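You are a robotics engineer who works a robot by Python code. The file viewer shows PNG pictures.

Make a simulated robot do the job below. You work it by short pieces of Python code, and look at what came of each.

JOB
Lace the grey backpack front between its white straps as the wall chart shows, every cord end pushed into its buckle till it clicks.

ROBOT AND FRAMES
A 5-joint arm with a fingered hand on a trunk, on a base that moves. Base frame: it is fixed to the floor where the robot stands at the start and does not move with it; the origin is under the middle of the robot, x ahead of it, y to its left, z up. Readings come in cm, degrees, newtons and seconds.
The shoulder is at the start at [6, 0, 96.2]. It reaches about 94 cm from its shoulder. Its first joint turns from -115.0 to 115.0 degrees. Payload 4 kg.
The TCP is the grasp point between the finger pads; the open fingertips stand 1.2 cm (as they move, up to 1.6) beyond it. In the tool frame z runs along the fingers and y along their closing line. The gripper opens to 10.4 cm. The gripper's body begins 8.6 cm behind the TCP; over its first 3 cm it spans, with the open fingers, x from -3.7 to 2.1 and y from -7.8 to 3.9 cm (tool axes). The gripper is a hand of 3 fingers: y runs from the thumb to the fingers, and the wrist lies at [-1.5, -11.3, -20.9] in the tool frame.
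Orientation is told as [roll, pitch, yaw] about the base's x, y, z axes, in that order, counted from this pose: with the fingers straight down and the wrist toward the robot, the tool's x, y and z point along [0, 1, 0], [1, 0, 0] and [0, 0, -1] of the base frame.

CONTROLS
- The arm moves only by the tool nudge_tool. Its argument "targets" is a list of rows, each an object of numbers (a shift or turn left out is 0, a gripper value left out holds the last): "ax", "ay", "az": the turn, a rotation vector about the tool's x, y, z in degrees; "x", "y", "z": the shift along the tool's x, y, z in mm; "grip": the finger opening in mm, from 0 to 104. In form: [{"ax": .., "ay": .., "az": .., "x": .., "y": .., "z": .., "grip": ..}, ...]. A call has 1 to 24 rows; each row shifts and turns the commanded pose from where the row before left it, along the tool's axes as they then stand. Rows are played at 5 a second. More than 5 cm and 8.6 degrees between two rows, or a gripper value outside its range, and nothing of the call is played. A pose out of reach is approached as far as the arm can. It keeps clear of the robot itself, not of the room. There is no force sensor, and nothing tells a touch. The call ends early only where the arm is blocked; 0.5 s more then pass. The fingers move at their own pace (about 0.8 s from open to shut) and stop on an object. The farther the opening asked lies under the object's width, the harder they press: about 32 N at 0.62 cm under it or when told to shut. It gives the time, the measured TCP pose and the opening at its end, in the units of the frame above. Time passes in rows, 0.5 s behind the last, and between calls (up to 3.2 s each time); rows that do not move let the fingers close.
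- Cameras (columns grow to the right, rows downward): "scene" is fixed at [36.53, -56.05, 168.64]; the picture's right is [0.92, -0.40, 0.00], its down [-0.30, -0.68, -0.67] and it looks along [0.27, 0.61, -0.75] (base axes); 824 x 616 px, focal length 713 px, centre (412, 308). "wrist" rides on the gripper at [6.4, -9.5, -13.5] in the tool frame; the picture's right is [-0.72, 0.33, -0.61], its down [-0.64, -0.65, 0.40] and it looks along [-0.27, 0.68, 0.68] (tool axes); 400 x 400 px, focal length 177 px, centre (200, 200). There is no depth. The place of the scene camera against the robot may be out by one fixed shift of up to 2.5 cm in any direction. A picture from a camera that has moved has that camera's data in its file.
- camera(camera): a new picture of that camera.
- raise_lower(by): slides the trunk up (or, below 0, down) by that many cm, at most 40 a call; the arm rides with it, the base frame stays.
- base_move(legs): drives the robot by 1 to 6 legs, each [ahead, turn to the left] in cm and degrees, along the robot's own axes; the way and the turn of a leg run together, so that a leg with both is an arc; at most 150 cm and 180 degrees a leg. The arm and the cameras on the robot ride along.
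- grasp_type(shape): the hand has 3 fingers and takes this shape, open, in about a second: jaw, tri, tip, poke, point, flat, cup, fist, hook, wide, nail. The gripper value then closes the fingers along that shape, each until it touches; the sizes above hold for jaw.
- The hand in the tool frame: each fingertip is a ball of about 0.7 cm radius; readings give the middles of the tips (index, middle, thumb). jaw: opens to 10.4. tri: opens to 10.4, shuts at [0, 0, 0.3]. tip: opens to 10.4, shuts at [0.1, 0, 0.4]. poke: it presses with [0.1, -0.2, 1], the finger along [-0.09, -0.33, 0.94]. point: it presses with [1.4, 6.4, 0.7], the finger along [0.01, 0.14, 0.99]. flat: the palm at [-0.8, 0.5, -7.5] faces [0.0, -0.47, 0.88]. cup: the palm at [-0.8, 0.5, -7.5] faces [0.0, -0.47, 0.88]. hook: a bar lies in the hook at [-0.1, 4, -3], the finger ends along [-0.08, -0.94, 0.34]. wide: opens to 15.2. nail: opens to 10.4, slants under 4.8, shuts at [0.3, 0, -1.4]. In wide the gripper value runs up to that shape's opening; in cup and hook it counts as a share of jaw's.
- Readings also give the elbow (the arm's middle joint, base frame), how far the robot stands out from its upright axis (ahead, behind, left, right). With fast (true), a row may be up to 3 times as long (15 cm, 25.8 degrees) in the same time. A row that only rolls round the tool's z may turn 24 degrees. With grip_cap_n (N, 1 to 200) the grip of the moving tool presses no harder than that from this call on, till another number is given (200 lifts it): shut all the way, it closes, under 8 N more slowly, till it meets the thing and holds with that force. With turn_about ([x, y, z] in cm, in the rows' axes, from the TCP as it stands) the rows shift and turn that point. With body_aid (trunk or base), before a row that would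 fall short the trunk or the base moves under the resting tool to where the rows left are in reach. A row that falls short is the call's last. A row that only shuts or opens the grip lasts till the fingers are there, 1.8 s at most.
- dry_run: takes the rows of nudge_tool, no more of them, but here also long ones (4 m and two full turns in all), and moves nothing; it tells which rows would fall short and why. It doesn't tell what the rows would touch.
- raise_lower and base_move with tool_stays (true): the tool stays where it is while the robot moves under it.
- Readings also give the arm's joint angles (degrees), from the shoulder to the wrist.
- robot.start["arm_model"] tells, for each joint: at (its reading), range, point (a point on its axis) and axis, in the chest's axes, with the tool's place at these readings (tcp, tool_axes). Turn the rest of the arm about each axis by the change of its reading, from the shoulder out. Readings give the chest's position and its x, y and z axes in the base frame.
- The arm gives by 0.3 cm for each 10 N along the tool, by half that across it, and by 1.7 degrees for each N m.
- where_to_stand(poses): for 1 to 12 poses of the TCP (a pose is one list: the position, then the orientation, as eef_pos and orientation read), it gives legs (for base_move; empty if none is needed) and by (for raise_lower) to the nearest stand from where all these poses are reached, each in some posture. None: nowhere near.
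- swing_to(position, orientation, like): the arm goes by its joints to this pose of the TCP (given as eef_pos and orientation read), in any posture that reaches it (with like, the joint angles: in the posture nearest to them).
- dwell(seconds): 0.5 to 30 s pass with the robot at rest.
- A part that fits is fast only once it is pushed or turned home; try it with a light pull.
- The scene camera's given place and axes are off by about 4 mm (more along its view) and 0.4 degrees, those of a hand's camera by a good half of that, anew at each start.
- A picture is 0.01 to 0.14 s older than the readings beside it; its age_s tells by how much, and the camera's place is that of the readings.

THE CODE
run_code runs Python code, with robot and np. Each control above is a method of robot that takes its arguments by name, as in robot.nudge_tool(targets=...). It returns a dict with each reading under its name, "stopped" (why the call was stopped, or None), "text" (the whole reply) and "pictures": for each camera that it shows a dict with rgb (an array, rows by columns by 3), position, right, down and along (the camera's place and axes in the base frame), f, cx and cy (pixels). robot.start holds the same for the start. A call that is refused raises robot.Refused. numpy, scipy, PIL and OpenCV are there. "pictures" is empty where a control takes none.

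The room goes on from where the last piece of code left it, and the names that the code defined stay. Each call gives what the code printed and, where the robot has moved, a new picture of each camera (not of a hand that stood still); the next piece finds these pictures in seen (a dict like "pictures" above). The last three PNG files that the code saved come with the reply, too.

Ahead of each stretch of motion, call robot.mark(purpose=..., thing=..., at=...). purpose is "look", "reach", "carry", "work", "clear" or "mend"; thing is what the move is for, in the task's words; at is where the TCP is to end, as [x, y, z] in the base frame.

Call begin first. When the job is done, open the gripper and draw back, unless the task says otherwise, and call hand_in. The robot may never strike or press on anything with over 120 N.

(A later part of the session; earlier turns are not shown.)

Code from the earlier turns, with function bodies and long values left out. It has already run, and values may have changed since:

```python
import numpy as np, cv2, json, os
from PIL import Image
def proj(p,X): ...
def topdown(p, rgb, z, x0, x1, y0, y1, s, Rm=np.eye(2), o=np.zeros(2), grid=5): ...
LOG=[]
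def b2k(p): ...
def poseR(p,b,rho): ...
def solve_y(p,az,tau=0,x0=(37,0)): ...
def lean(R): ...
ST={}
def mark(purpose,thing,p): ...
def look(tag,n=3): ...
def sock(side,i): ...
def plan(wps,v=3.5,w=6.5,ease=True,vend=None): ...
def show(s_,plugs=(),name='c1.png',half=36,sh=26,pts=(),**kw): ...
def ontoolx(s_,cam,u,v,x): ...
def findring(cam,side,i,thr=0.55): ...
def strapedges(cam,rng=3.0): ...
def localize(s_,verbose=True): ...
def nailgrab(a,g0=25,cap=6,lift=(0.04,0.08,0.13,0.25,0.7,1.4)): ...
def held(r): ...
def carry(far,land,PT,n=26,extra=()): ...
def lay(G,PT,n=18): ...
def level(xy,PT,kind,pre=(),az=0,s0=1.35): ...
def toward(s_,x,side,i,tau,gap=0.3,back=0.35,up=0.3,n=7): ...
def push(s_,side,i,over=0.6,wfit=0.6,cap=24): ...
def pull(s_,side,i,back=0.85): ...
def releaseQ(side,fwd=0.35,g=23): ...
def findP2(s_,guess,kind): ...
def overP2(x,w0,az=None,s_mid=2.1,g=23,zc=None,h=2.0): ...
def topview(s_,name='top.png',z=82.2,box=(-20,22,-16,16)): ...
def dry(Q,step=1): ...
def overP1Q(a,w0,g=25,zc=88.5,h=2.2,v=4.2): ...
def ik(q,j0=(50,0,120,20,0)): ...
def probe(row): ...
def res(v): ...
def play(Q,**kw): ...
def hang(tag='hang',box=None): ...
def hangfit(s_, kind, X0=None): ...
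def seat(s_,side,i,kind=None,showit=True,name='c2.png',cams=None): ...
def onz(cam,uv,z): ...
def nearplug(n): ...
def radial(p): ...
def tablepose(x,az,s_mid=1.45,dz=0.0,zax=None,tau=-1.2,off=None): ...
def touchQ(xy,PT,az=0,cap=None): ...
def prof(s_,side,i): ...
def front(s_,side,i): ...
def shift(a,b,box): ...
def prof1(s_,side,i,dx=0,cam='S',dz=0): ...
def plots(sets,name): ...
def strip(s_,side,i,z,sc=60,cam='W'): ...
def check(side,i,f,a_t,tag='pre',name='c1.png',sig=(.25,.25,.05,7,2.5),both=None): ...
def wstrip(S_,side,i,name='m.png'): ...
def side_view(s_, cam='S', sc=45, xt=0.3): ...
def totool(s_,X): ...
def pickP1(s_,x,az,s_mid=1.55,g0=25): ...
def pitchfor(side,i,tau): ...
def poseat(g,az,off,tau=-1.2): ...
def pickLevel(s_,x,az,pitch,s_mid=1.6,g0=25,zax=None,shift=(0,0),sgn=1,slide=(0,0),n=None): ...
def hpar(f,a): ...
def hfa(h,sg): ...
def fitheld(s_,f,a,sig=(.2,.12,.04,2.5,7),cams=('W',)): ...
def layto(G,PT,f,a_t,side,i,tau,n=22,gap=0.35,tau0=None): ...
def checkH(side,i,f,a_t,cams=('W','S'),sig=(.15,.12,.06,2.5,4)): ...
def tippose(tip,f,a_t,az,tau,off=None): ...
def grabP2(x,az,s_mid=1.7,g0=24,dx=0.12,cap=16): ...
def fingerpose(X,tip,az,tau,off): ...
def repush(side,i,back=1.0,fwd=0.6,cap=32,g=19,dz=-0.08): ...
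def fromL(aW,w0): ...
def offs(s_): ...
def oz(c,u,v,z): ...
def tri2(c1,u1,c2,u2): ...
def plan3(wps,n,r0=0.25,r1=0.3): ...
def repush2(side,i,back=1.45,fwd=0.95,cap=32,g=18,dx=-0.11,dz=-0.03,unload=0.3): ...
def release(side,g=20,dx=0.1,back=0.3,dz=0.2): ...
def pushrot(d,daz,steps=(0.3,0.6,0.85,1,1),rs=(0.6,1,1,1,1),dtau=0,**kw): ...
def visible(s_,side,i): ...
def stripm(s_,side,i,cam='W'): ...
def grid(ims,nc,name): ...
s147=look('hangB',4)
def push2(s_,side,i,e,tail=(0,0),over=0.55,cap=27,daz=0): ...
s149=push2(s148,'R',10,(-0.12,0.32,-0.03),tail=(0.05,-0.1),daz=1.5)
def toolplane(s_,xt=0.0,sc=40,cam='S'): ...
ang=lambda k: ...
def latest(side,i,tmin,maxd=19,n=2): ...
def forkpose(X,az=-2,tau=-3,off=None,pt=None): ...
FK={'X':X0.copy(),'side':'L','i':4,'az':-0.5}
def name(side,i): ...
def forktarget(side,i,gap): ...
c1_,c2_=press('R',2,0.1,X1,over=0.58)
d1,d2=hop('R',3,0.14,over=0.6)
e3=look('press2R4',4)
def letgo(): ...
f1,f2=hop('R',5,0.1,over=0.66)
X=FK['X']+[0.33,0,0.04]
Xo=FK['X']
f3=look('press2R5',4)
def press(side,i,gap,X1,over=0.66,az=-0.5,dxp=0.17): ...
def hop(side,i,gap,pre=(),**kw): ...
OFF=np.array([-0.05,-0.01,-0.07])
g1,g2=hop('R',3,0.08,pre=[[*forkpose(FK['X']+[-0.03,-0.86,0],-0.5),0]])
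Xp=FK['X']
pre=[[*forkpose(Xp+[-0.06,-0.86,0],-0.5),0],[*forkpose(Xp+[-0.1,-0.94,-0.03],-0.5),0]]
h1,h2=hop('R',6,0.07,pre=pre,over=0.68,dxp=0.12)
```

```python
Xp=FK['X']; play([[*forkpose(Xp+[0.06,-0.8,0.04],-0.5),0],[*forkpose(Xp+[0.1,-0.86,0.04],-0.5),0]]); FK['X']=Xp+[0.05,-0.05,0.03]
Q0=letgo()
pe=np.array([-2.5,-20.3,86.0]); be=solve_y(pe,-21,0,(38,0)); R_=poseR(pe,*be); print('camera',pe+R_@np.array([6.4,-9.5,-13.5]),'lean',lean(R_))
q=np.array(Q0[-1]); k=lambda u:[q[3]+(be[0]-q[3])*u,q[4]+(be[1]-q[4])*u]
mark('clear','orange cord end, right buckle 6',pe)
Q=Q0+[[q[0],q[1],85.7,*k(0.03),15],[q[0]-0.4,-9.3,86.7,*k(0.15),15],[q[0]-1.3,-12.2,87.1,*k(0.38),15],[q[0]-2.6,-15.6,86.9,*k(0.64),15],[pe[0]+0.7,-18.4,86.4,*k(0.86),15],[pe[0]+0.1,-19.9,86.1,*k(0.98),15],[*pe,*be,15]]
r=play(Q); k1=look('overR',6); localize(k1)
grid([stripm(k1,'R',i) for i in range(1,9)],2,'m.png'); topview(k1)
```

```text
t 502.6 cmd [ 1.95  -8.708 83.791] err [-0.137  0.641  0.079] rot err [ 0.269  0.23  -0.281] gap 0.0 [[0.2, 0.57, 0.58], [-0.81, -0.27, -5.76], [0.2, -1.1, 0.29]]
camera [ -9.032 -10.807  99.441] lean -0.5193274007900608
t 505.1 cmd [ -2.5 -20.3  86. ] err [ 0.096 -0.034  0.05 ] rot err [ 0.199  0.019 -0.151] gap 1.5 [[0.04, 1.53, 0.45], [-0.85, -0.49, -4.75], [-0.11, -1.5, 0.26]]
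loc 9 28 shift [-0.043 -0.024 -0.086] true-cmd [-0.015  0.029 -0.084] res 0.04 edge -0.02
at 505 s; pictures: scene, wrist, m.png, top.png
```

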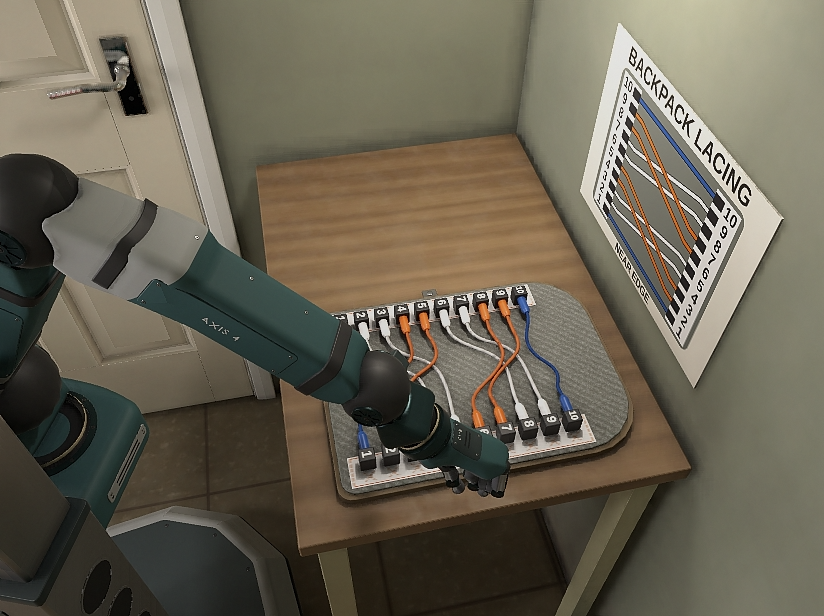

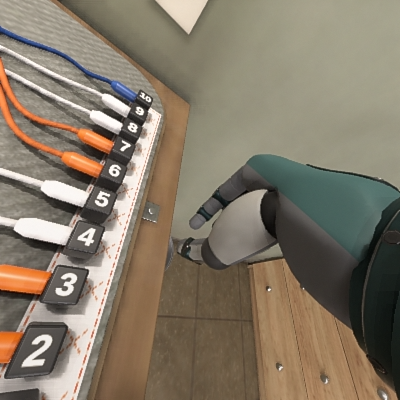

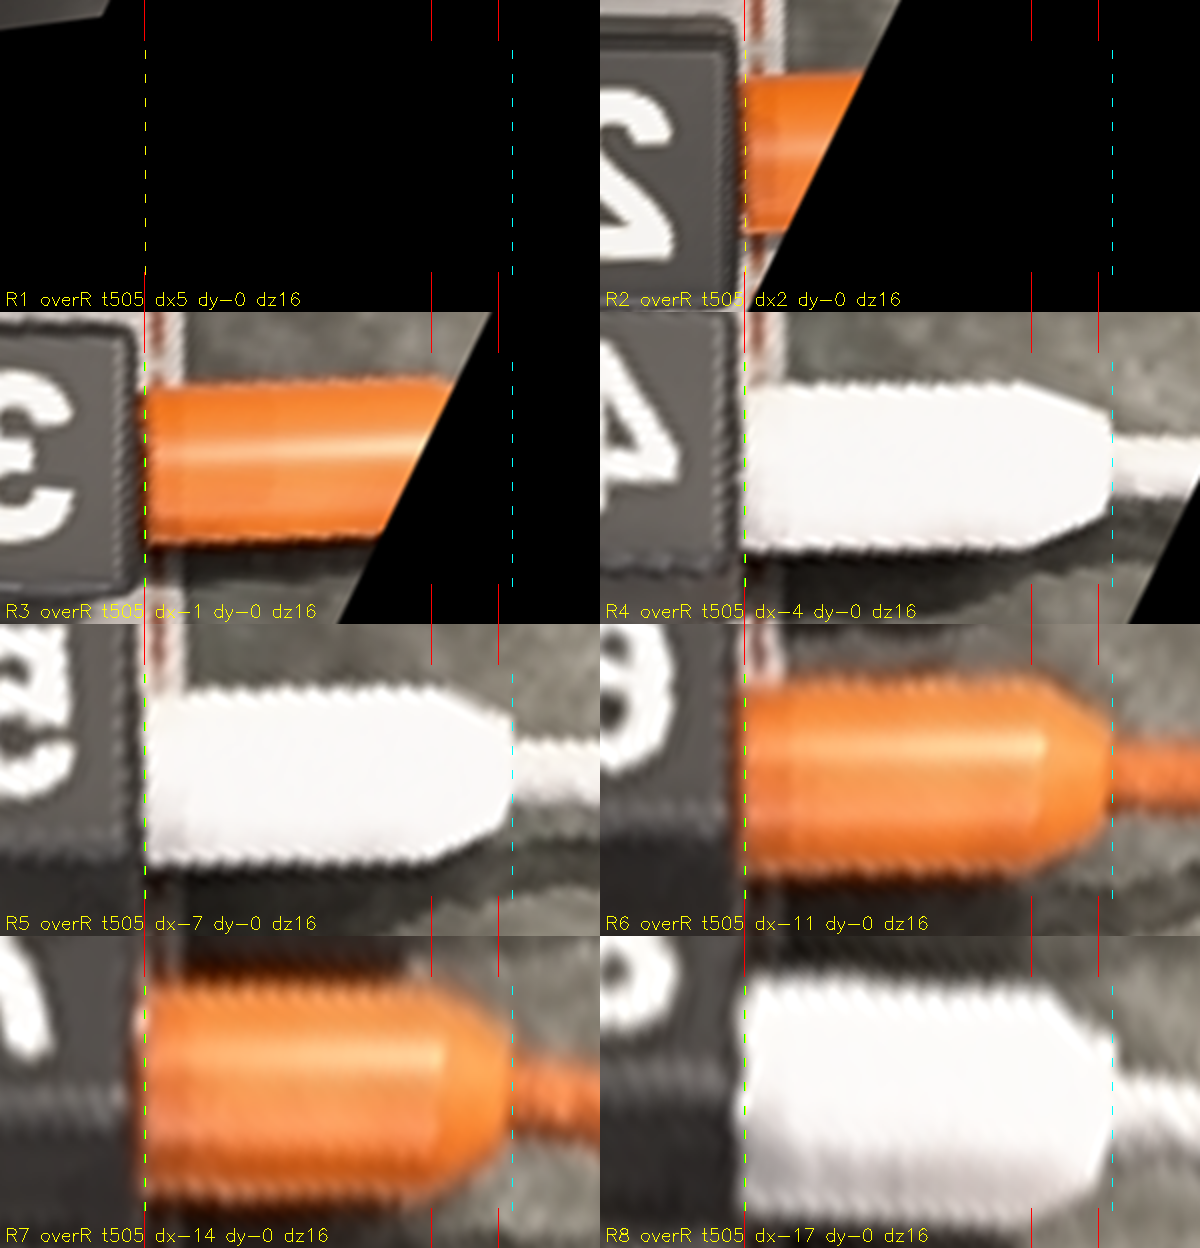

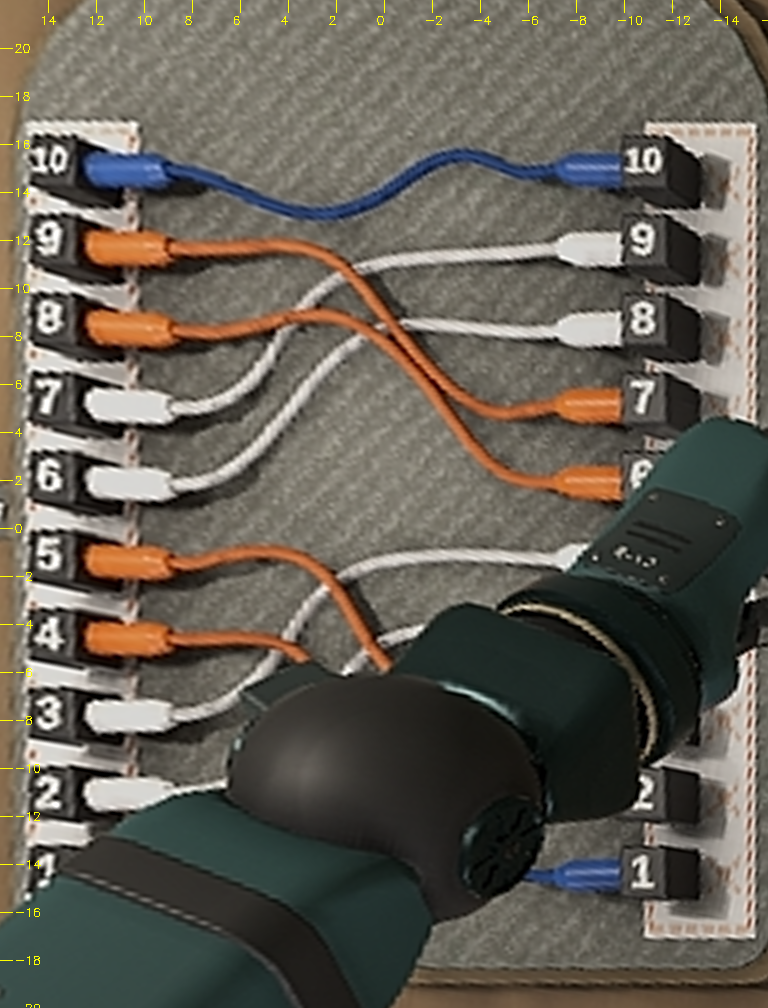

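```python
k2=look('final1',12); localize(k2)
for s in (c1_,c2_,d1,g1): print(s['tag'],[(i,visible(s,'L',i) and round(visible(s,'L',i))) for i in (1,2,3,4,5)])
grid([stripm(c1_,'L',2),stripm(c1_,'L',3),stripm(c1_,'L',4),stripm(c1_,'L',5)]+[stripm(k2,'L',i,'S') for i in (2,3,4,5,6,7)],2,'m.png')
A=topdown(k2['S'],k2['S']['rgb'],82.3,2,16,-8,8,50,grid=2); B=topdown(s149['W'],s149['W']['rgb'],82.3,2,16,-8,8,50,grid=2)
Image.fromarray(np.hstack([A,B])).save('top.png')
s0=LOG[3] if 'scene' in LOG[3] else LOG[0]
d=np.abs(k2['scene']['rgb'].astype(int)-LOG[0]['scene']['rgb'].astype(int)).sum(2).clip(0,255).astype(np.uint8); Image.fromarray(np.hstack([LOG[0]['scene']['rgb'],np.stack([d]*3,-1)])).save('m2.png')
```

```text
loc 9 28 shift [-0.043 -0.024 -0.086] true-cmd [-0.015  0.029 -0.084] res 0.04 edge -0.02
forkR2 [(1, None), (2, None), (3, 21), (4, 23), (5, 26)]
pressR2 [(1, None), (2, None), (3, 21), (4, 23), (5, 26)]
forkR3 [(1, None), (2, None), (3, None), (4, 21), (5, 23)]
forkR3 [(1, None), (2, None), (3, None), (4, 21), (5, 23)]
at 505 s; pictures: m.png, top.png, m2.png
```

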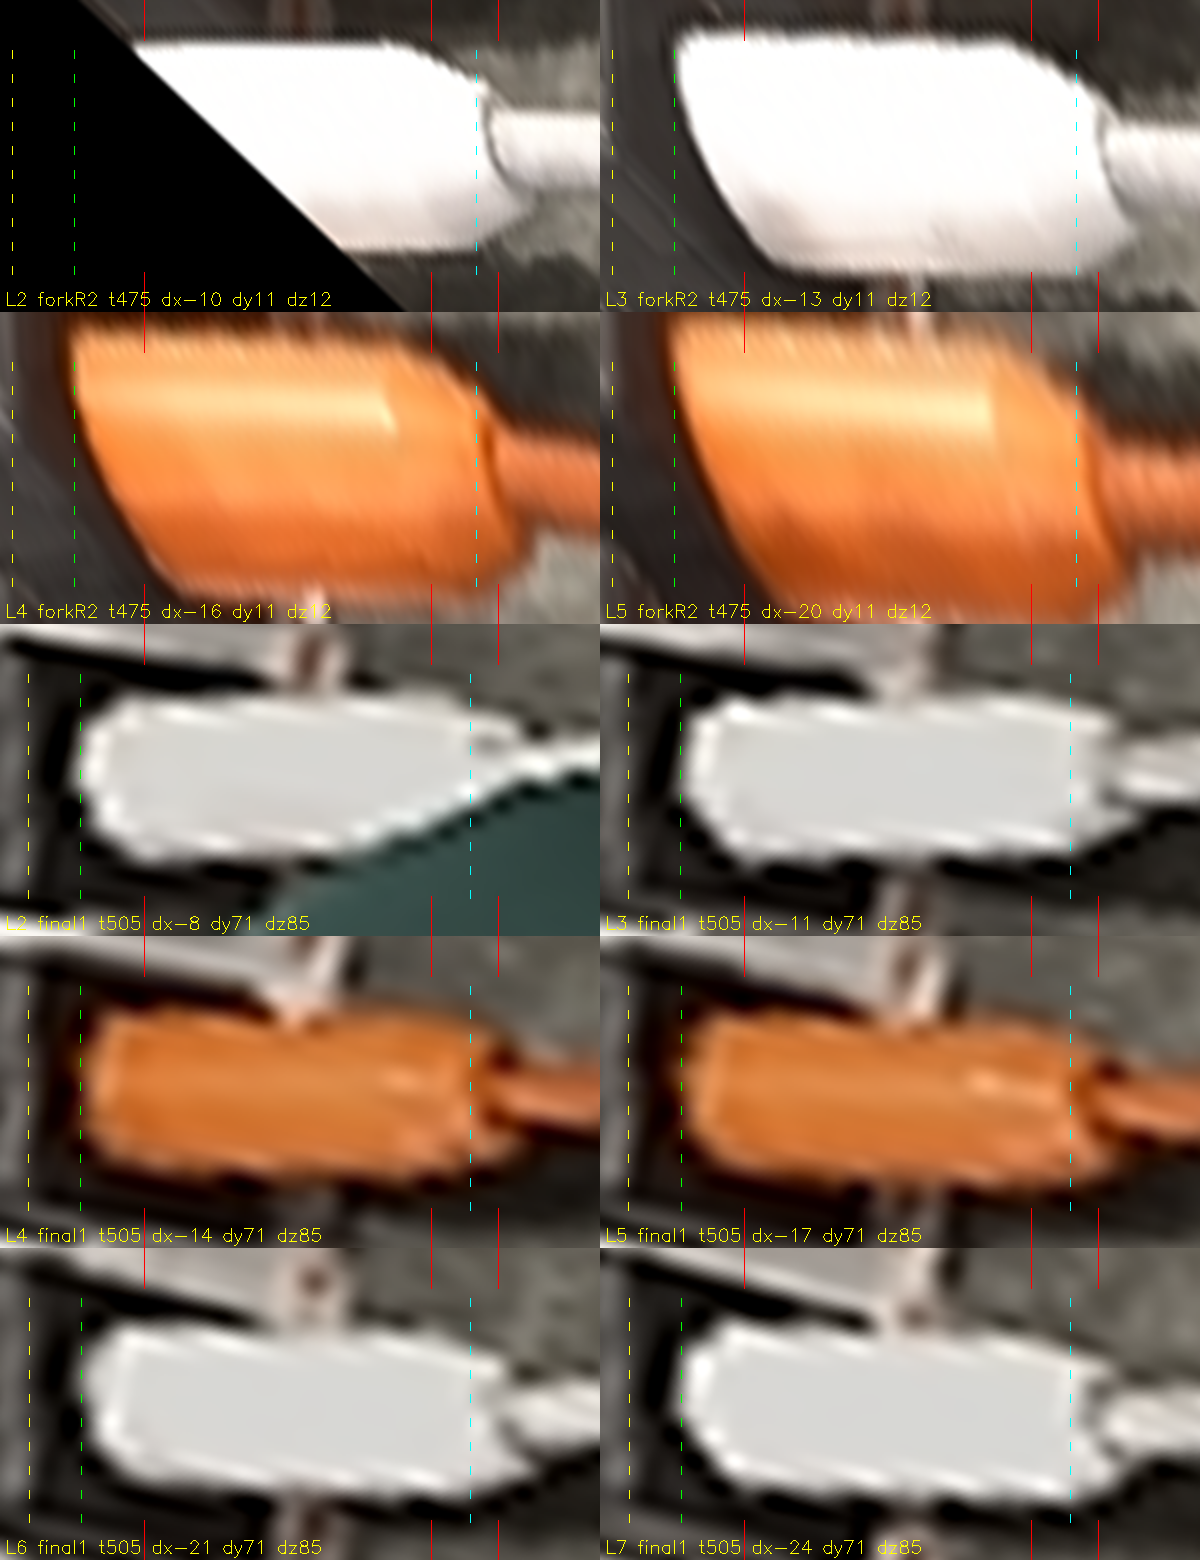

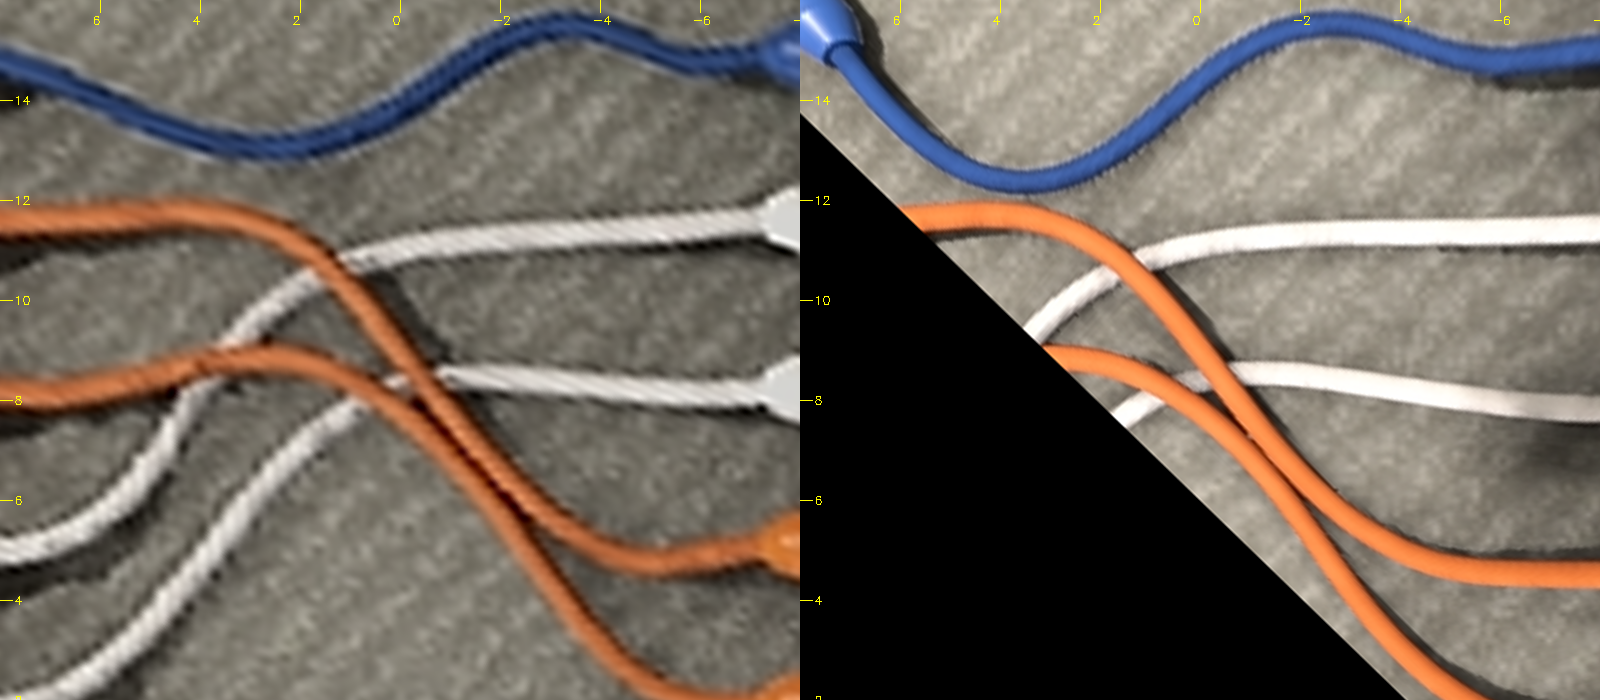

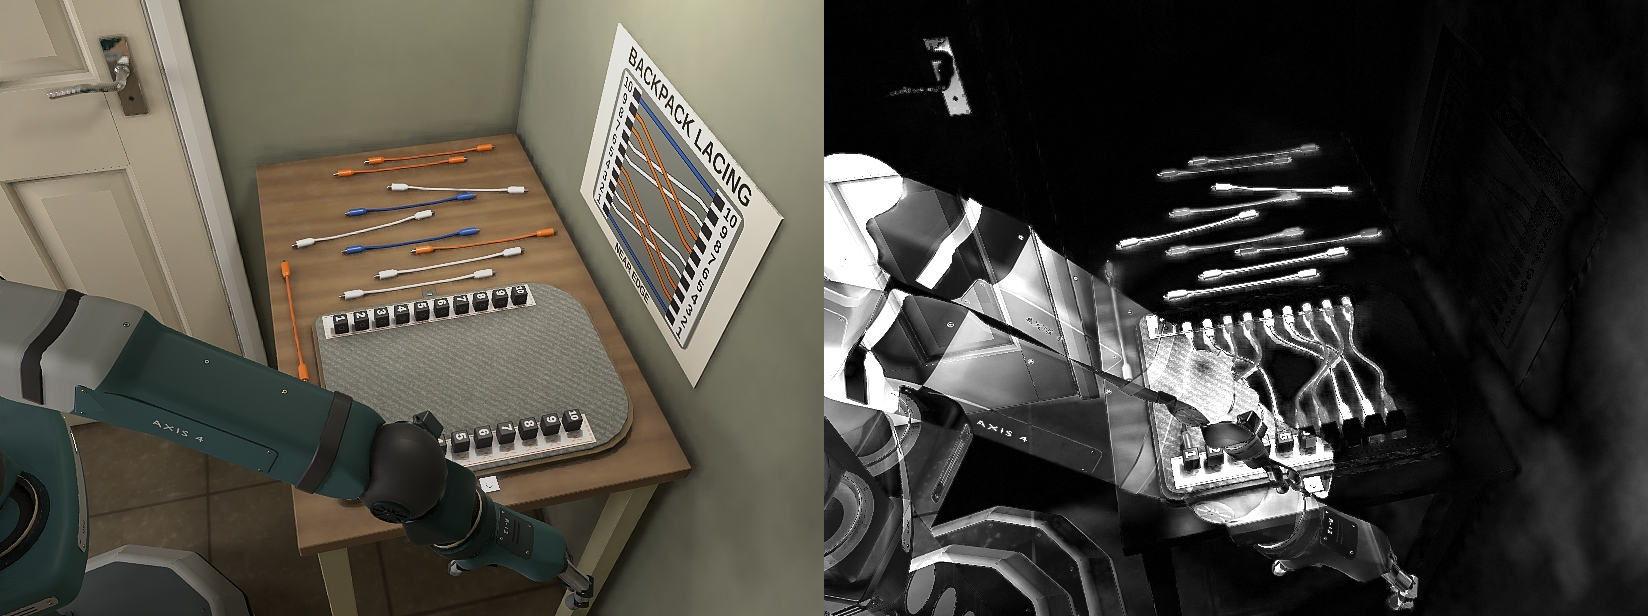

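```python
def wallview(c,sc=26):
    ys=np.arange(15,-15,-1/sc); zs=np.arange(120,88,-1/sc); Y,Z=np.meshgrid(ys,zs)
    uv=proj(c,np.stack([Y*0+29.9,Y,Z],-1)).astype(np.float32); return cv2.remap(c['rgb'],uv[...,0]-.5,uv[...,1]-.5,cv2.INTER_CUBIC)
Image.fromarray(np.hstack([wallview(k2['S']),wallview(s147['W'])])).save('m.png')
```

```text
at 505 s; pictures: m.png
```

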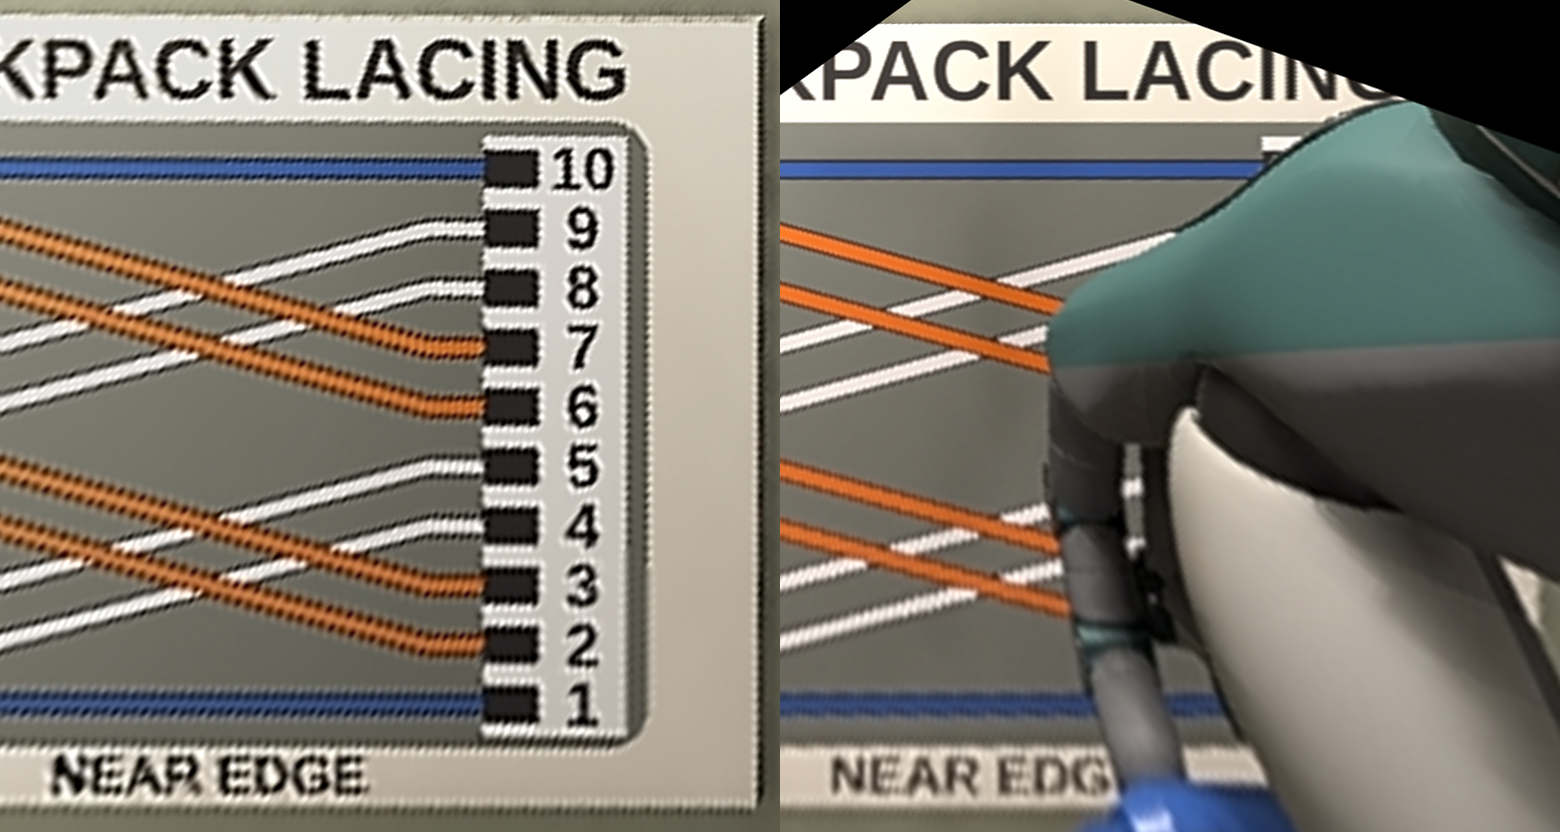

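```python
p0=b2k(LOG[0]['r']['eef_pos']); print('start',p0)
pe2=np.array([-6.0,-30.0,98.0]); be2=solve_y(pe2,-31,0,(38,0))
mark('clear','backpack front',pe2)
Q=plan([[-3.0,-22.0,89.5,ST['b'],ST['rho'],104],[*pe2,*be2,104]],v=3.5); dry(Q)
r=play(Q); k3=look('final2',8); topview(k3)
grid([stripm(k3,s,i,'S') for i in (1,2,3,9,10) for s in 'LR'],2,'m.png')
```

```text
start [ -2.674 -35.36   95.33 ]
every row is in reach
fingertips at the last pose, as now bent (base frame): [[57.3, -29.0, 97.5], [55.4, -28.3, 102.6], [55.0, -27.1, 97.6]]
t 506.8 cmd [ -6. -30.  98.] err [ 0.039  0.097 -0.08 ] rot err [0.001 0.089 0.051] gap 10.02 [[0.0, 5.35, 0.39], [-0.85, -0.49, -4.75], [-0.01, -5.91, 0.14]]
at 507 s; pictures: scene, wrist, top.png, m.png
```

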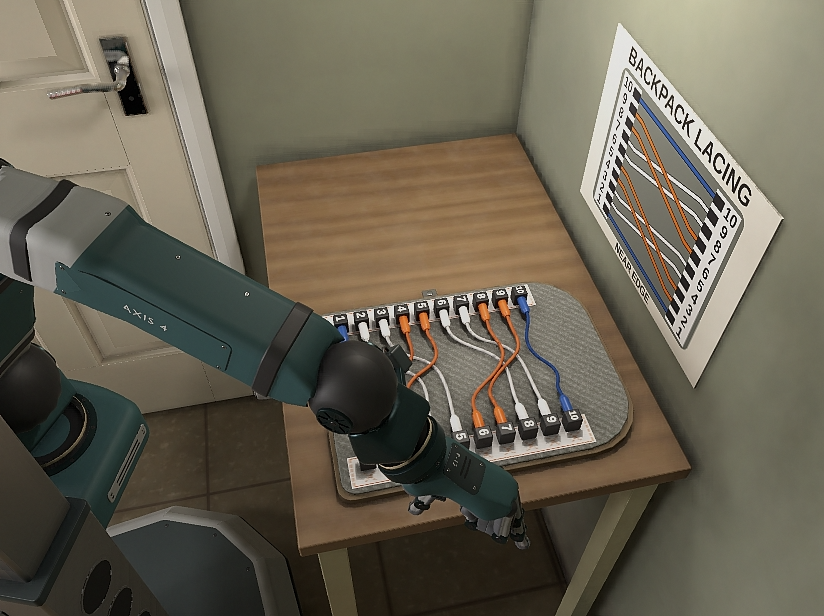

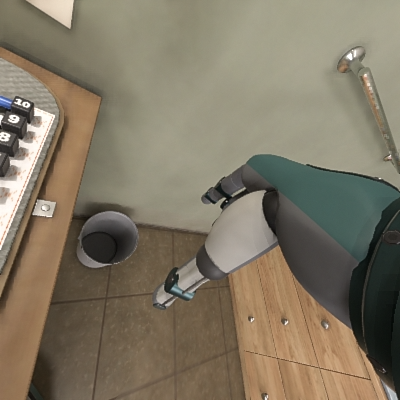

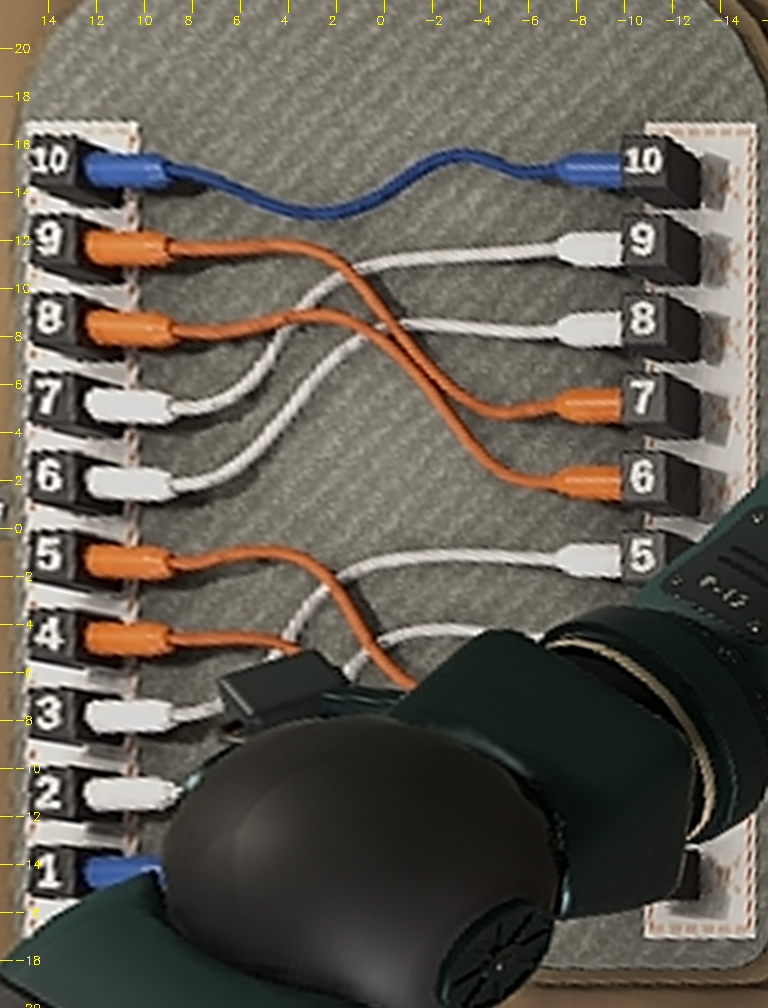

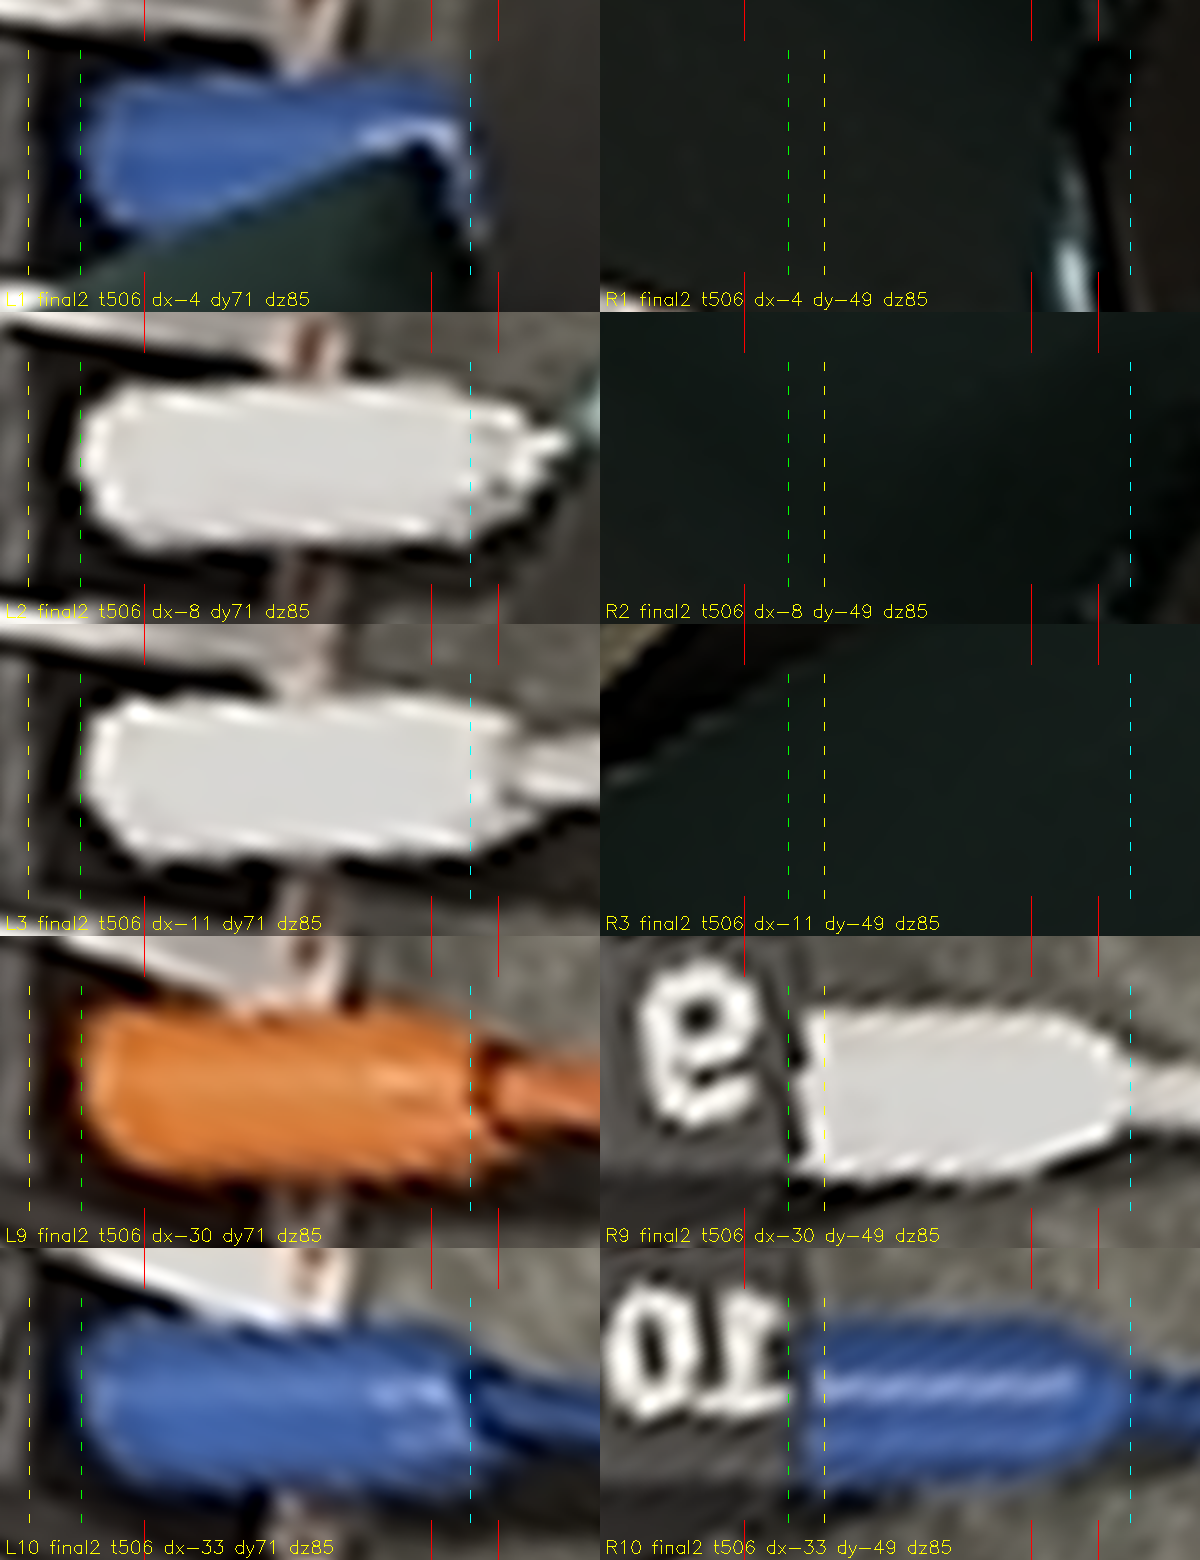

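Request:
hand_in()

```text
Handed in.
```

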